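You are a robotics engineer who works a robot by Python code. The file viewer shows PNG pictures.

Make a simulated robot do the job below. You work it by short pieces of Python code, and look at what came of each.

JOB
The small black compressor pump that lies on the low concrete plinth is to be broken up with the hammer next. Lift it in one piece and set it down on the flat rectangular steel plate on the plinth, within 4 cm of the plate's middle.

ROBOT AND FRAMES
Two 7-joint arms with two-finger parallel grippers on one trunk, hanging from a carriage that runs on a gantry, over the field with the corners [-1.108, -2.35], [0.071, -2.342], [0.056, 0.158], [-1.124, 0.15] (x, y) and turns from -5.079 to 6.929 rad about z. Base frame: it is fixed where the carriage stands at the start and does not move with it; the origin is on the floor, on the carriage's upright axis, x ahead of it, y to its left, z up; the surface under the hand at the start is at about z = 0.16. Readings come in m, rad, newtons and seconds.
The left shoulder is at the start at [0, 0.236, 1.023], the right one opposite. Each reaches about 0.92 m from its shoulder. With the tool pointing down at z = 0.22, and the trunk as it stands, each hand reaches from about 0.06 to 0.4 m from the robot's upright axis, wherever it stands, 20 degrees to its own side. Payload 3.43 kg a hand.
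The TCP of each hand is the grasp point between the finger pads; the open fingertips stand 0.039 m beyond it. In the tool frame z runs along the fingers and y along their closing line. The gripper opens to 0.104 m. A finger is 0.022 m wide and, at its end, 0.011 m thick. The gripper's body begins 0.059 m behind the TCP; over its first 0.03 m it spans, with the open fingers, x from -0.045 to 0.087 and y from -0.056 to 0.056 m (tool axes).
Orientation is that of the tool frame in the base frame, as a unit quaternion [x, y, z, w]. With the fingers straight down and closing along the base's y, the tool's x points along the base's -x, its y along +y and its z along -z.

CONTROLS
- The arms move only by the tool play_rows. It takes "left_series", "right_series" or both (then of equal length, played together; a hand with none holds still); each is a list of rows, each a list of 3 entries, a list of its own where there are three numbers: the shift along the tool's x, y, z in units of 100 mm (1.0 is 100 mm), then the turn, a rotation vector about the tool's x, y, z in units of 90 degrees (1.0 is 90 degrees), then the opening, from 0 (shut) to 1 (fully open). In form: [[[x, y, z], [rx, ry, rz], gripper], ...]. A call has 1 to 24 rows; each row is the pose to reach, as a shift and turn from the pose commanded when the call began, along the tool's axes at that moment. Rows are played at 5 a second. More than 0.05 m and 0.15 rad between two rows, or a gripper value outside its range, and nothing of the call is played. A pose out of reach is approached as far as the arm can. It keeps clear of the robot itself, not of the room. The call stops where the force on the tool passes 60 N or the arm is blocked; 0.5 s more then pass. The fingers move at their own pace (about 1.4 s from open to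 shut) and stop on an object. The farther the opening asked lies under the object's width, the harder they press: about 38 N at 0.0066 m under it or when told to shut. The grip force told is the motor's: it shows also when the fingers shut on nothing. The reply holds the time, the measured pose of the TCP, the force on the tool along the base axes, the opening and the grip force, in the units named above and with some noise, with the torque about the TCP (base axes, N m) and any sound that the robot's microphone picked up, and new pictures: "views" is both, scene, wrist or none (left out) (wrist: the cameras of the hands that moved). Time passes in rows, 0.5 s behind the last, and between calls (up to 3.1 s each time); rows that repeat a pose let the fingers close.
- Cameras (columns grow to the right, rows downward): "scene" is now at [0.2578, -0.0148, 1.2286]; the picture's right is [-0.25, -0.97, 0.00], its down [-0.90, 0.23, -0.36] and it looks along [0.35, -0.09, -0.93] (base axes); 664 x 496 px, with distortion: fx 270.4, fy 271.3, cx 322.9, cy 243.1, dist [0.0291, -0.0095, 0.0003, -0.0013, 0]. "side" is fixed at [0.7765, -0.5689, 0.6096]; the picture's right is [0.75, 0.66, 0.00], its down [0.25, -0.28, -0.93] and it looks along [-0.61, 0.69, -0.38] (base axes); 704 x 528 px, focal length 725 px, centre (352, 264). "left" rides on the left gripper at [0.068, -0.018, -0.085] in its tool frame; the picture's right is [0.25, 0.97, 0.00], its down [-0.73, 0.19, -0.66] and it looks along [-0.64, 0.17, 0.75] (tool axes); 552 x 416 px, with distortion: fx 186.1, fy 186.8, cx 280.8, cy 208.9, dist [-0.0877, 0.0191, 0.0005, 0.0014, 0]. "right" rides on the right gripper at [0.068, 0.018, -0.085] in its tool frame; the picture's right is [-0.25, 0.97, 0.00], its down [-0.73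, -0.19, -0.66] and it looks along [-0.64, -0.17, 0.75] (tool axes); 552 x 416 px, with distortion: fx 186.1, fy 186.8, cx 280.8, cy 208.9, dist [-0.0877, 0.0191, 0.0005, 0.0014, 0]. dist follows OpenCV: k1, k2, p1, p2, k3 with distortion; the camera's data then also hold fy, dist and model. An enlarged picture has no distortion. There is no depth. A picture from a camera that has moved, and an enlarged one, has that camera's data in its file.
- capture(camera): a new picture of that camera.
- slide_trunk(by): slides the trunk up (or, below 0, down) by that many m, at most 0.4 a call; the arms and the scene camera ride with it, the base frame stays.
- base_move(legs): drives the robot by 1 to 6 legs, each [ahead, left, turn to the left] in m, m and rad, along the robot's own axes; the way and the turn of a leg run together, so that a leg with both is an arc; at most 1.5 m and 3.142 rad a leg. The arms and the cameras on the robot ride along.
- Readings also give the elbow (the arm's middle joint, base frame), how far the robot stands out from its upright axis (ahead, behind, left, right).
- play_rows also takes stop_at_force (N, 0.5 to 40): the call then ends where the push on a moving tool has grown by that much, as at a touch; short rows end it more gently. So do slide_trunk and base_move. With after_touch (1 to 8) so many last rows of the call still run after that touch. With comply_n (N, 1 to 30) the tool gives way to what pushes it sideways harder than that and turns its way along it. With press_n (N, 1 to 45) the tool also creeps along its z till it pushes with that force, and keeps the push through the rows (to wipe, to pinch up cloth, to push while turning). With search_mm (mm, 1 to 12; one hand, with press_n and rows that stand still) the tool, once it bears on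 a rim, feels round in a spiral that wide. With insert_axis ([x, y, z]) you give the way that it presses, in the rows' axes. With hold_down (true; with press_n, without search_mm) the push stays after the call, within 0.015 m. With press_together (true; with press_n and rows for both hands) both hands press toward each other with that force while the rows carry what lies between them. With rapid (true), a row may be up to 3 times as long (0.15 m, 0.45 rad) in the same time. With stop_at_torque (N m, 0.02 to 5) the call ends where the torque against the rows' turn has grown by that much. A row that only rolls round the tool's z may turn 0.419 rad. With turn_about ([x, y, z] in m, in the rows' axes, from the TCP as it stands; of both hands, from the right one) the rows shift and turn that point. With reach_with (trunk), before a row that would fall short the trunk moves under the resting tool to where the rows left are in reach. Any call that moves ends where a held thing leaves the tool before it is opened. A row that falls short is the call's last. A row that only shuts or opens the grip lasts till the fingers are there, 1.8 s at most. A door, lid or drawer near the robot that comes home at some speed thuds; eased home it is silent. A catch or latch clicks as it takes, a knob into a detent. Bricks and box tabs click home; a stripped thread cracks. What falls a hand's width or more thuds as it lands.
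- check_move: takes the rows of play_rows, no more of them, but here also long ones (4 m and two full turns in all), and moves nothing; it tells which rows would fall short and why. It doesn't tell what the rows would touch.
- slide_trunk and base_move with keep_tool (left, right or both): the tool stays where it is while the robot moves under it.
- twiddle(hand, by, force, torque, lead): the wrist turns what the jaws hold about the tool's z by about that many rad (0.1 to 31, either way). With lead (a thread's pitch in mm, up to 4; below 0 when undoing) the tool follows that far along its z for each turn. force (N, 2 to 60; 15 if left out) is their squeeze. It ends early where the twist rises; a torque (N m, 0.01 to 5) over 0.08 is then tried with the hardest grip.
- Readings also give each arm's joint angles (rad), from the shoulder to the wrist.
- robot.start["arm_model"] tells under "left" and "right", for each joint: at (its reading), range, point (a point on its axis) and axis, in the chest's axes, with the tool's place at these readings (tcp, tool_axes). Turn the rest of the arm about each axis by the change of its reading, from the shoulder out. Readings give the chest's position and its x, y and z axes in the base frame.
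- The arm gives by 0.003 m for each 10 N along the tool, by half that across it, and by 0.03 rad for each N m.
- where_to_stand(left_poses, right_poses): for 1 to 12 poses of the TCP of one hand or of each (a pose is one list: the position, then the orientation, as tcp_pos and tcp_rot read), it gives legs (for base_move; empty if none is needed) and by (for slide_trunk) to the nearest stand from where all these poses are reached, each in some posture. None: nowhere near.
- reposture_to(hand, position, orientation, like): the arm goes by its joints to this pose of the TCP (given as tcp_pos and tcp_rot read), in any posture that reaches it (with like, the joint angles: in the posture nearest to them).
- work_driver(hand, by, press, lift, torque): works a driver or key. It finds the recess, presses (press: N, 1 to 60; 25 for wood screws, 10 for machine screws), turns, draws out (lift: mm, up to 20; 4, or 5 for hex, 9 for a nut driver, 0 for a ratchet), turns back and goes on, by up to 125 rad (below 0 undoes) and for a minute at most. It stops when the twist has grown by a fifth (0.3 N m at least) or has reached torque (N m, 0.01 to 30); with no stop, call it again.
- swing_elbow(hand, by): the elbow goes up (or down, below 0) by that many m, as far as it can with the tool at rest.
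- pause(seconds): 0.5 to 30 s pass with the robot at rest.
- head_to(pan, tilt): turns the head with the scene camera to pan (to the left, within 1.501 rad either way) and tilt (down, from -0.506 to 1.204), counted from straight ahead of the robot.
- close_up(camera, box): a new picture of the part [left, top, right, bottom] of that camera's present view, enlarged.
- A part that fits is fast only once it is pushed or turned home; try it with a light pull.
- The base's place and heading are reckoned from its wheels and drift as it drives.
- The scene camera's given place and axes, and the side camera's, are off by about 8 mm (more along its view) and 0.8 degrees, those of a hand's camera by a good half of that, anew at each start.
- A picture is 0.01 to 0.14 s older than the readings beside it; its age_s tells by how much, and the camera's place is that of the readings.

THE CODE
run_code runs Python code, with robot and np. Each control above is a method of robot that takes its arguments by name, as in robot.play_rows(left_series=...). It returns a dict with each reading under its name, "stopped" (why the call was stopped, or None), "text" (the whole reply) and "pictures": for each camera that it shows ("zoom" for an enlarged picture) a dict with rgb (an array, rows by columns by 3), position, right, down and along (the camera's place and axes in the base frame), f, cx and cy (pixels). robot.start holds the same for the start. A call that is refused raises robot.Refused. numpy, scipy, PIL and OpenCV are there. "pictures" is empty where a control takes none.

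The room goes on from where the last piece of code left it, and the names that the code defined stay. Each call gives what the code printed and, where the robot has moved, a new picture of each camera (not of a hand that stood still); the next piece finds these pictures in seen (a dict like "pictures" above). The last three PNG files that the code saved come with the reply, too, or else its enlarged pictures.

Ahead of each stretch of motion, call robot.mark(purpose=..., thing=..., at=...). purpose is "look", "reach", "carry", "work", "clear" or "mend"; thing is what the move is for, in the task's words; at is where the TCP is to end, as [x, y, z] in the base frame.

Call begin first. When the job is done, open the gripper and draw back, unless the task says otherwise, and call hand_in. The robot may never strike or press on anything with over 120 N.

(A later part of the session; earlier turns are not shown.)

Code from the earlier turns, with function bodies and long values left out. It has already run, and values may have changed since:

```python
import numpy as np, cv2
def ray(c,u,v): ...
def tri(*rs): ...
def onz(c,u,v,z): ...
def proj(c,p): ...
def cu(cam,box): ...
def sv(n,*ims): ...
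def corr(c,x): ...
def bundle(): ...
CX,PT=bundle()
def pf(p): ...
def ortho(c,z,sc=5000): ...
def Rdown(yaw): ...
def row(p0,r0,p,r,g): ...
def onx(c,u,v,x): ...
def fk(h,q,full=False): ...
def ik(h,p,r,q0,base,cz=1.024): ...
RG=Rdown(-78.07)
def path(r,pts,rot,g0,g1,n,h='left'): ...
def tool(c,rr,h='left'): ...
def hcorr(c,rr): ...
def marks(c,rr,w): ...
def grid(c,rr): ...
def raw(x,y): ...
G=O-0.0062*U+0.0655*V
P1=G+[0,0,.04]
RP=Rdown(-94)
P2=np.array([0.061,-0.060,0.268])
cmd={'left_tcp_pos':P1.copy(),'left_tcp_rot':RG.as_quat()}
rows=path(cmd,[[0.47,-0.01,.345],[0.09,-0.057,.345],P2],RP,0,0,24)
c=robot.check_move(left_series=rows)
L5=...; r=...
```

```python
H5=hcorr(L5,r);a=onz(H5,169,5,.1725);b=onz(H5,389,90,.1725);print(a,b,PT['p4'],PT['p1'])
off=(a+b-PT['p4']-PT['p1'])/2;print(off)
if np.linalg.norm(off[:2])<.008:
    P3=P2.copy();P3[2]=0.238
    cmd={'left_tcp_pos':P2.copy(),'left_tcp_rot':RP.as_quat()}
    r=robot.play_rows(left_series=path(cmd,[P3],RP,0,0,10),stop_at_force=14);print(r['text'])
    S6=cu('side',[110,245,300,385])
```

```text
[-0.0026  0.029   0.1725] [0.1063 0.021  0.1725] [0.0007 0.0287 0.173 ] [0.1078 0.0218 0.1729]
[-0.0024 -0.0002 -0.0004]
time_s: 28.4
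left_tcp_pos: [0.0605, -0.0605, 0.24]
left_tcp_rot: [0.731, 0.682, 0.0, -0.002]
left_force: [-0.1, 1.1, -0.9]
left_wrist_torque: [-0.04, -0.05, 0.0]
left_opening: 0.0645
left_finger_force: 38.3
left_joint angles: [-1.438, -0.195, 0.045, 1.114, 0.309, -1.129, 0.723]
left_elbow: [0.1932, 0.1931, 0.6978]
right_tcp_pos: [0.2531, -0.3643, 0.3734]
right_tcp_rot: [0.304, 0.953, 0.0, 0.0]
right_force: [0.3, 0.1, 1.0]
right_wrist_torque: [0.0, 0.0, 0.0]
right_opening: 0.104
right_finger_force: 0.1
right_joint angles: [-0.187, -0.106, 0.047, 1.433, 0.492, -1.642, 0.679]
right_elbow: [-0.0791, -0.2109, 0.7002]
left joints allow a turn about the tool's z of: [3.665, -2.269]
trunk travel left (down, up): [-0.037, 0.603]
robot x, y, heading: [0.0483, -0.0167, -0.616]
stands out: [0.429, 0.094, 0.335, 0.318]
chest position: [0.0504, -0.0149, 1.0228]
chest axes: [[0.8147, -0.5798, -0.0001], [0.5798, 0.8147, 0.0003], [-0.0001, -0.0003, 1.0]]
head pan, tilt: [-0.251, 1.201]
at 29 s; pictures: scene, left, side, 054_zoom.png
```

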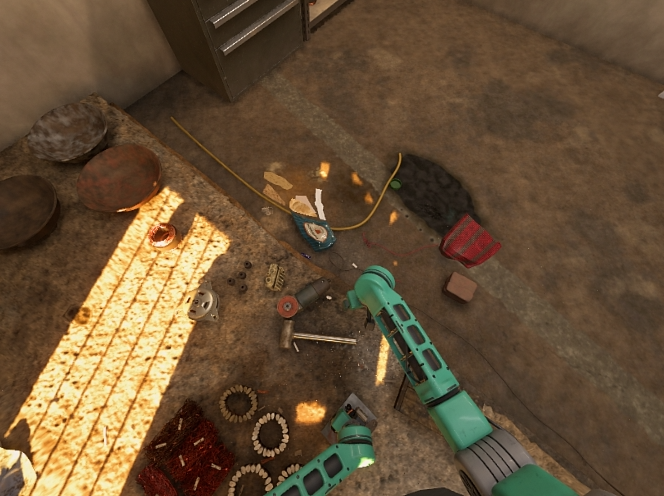

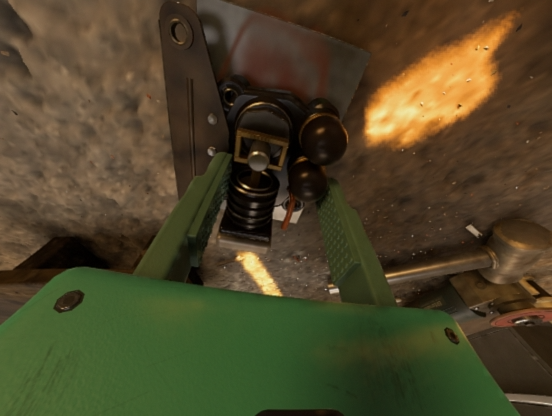

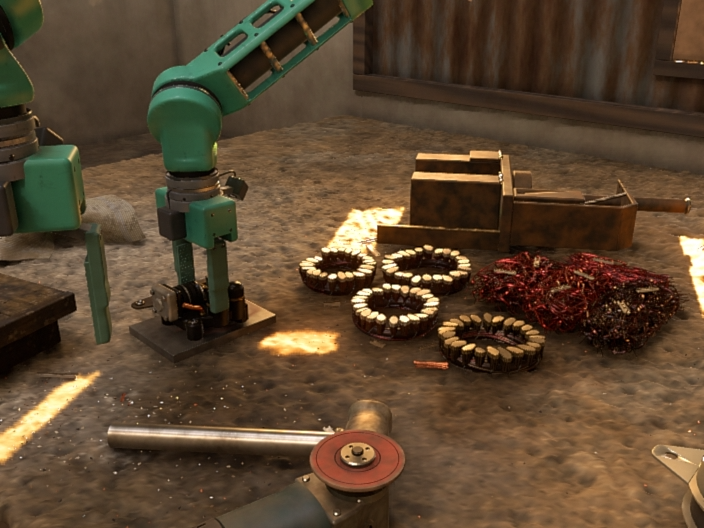

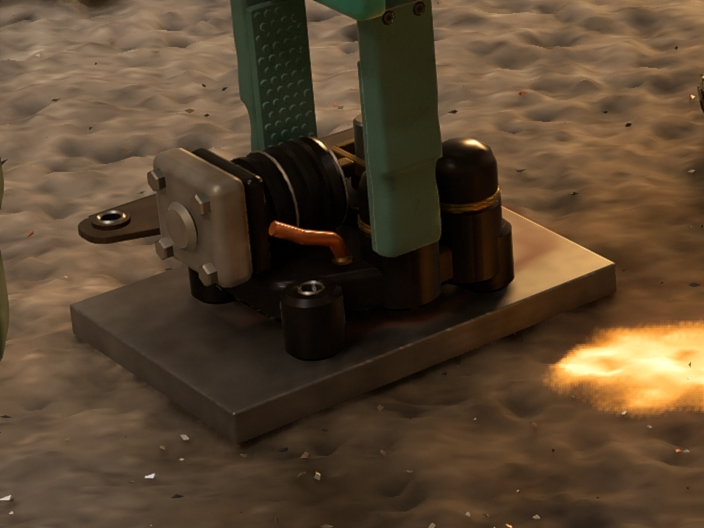

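```python
P4=np.array([0.0605,-0.0605,0.39])
robot.mark(purpose='clear',thing='small black compressor pump',at=list(map(float,P4)))
rows=[[[0,0,0],[0,0,0],0.73]]
n=10
for i in range(1,n+1):
    t=i/n;s=t*t*(3-2*t)
    rows.append([[0,0,-1.5*s],[0,0,0],float(min(1,0.73+0.27*max(0,(i-1)/5)))])
r=robot.play_rows(left_series=rows);print(r['text'])
L7=cu('left',[170,20,370,190]);S7=cu('side',[110,245,300,385]);C8=cu('scene',[300,385,400,465])
```

```text
time_s: 32.5
left_tcp_pos: [0.0619, -0.0596, 0.3883]
left_tcp_rot: [0.731, 0.682, -0.002, -0.001]
left_force: [0.0, -0.2, -0.4]
left_wrist_torque: [0.0, 0.0, -0.04]
left_opening: 0.1041
left_finger_force: 0.1
left_joint angles: [-1.436, -0.552, 0.267, 1.644, 0.487, -1.621, 0.901]
left_elbow: [0.2288, 0.2579, 0.7169]
right_tcp_pos: [0.2531, -0.3649, 0.3738]
right_tcp_rot: [0.304, 0.953, 0.0, 0.0]
right_force: [-0.3, 0.6, -0.6]
right_wrist_torque: [-0.02, 0.0, -0.01]
right_opening: 0.104
right_finger_force: 0.0
right_joint angles: [-0.187, -0.11, 0.051, 1.44, 0.497, -1.651, 0.682]
right_elbow: [-0.0783, -0.2118, 0.6974]
left joints allow a turn about the tool's z of: [3.84, -2.094]
trunk travel left (down, up): [-0.037, 0.603]
robot x, y, heading: [0.0483, -0.0167, -0.616]
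stands out: [0.429, 0.094, 0.398, 0.319]
chest position: [0.0502, -0.0162, 1.0212]
chest axes: [[0.8147, -0.5798, 0.0], [0.5798, 0.8147, 0.0], [0.0, 0.0, 1.0]]
head pan, tilt: [-0.251, 1.201]
at 33 s; pictures: scene, left, side, 057_zoom.png, 058_zoom.png, 059_zoom.png
```

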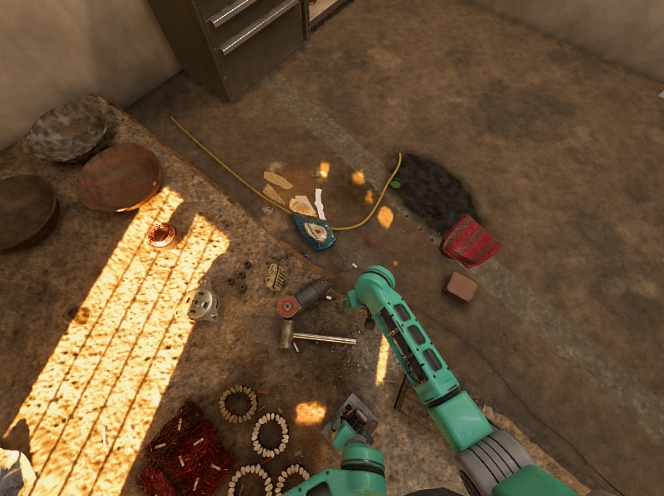

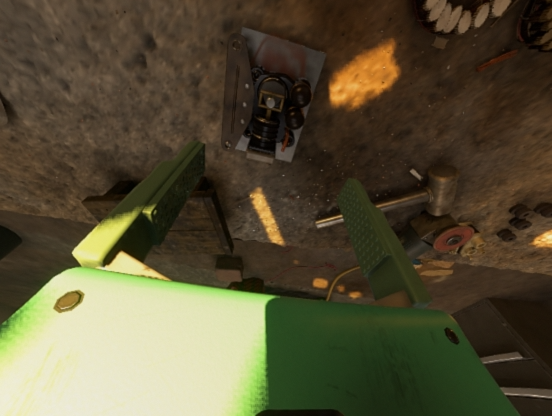

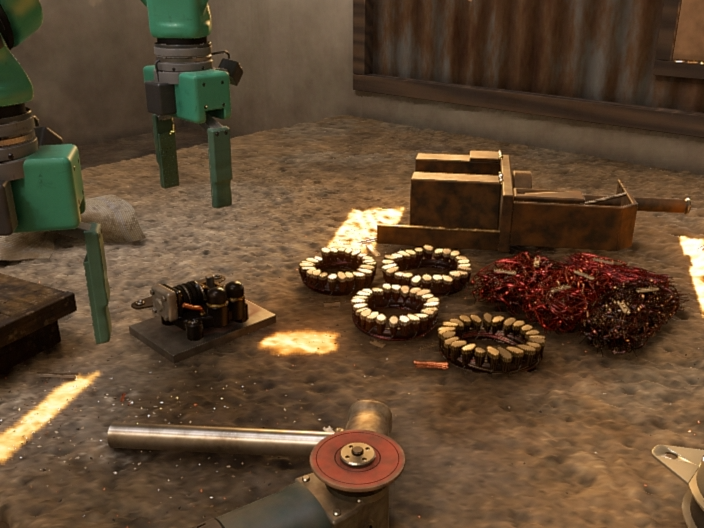

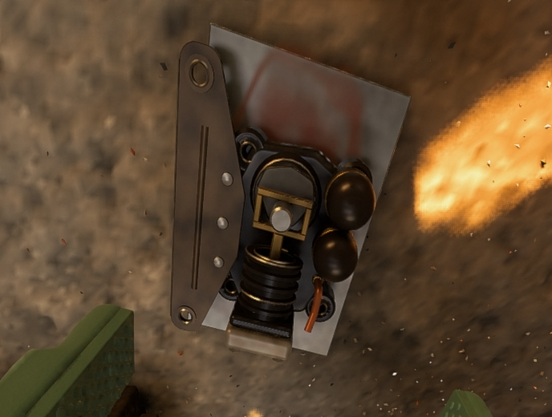

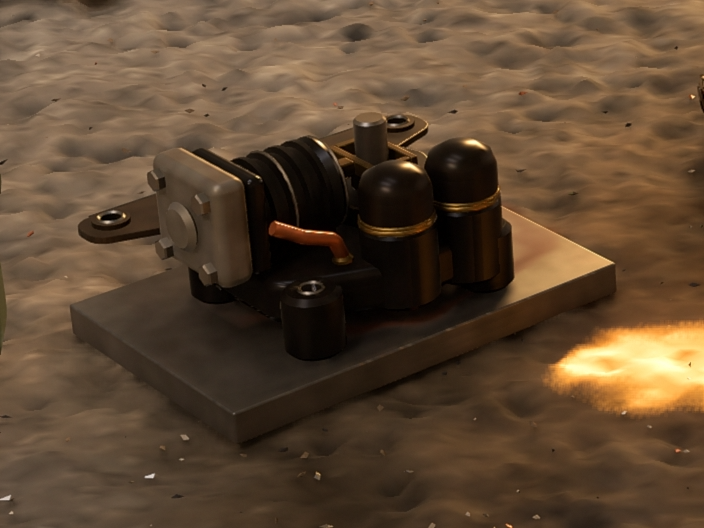

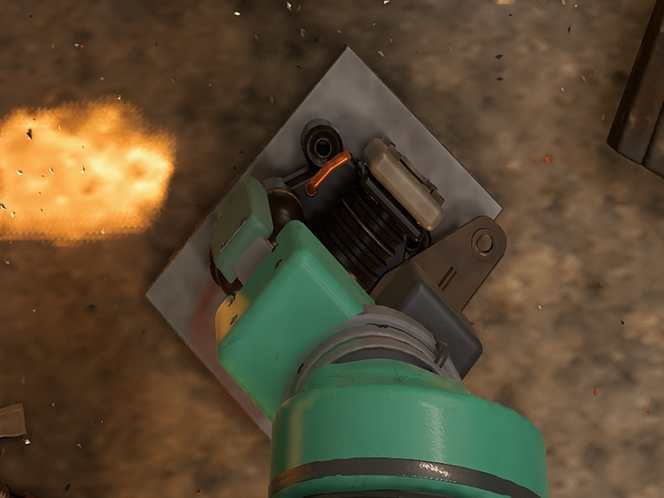

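```python
H7=hcorr(L7,r)
mid=(onz(H7,210,23,.1725)+onz(H7,327,355,.1725))/2
a=onz(H7,200,72,.202);b=onz(H7,186,314,.202);u=(a-b)/np.linalg.norm(a-b);v=np.array([u[1],-u[0],0])
print(mid,np.linalg.norm(a-b))
for n,k in(('outline middle',.043),('body middle',.054)):print(n,np.linalg.norm(((a+b)/2+k*v-mid)[:2]))
```

```text
[ 0.0472 -0.053   0.1725] 0.12123097078893531
outline middle 0.008414877951970084
body middle 0.0026426784950840197
at 33 s; pictures: none, as the robot has not moved
```

Request:
hand_in()

```text
Handed in.
```

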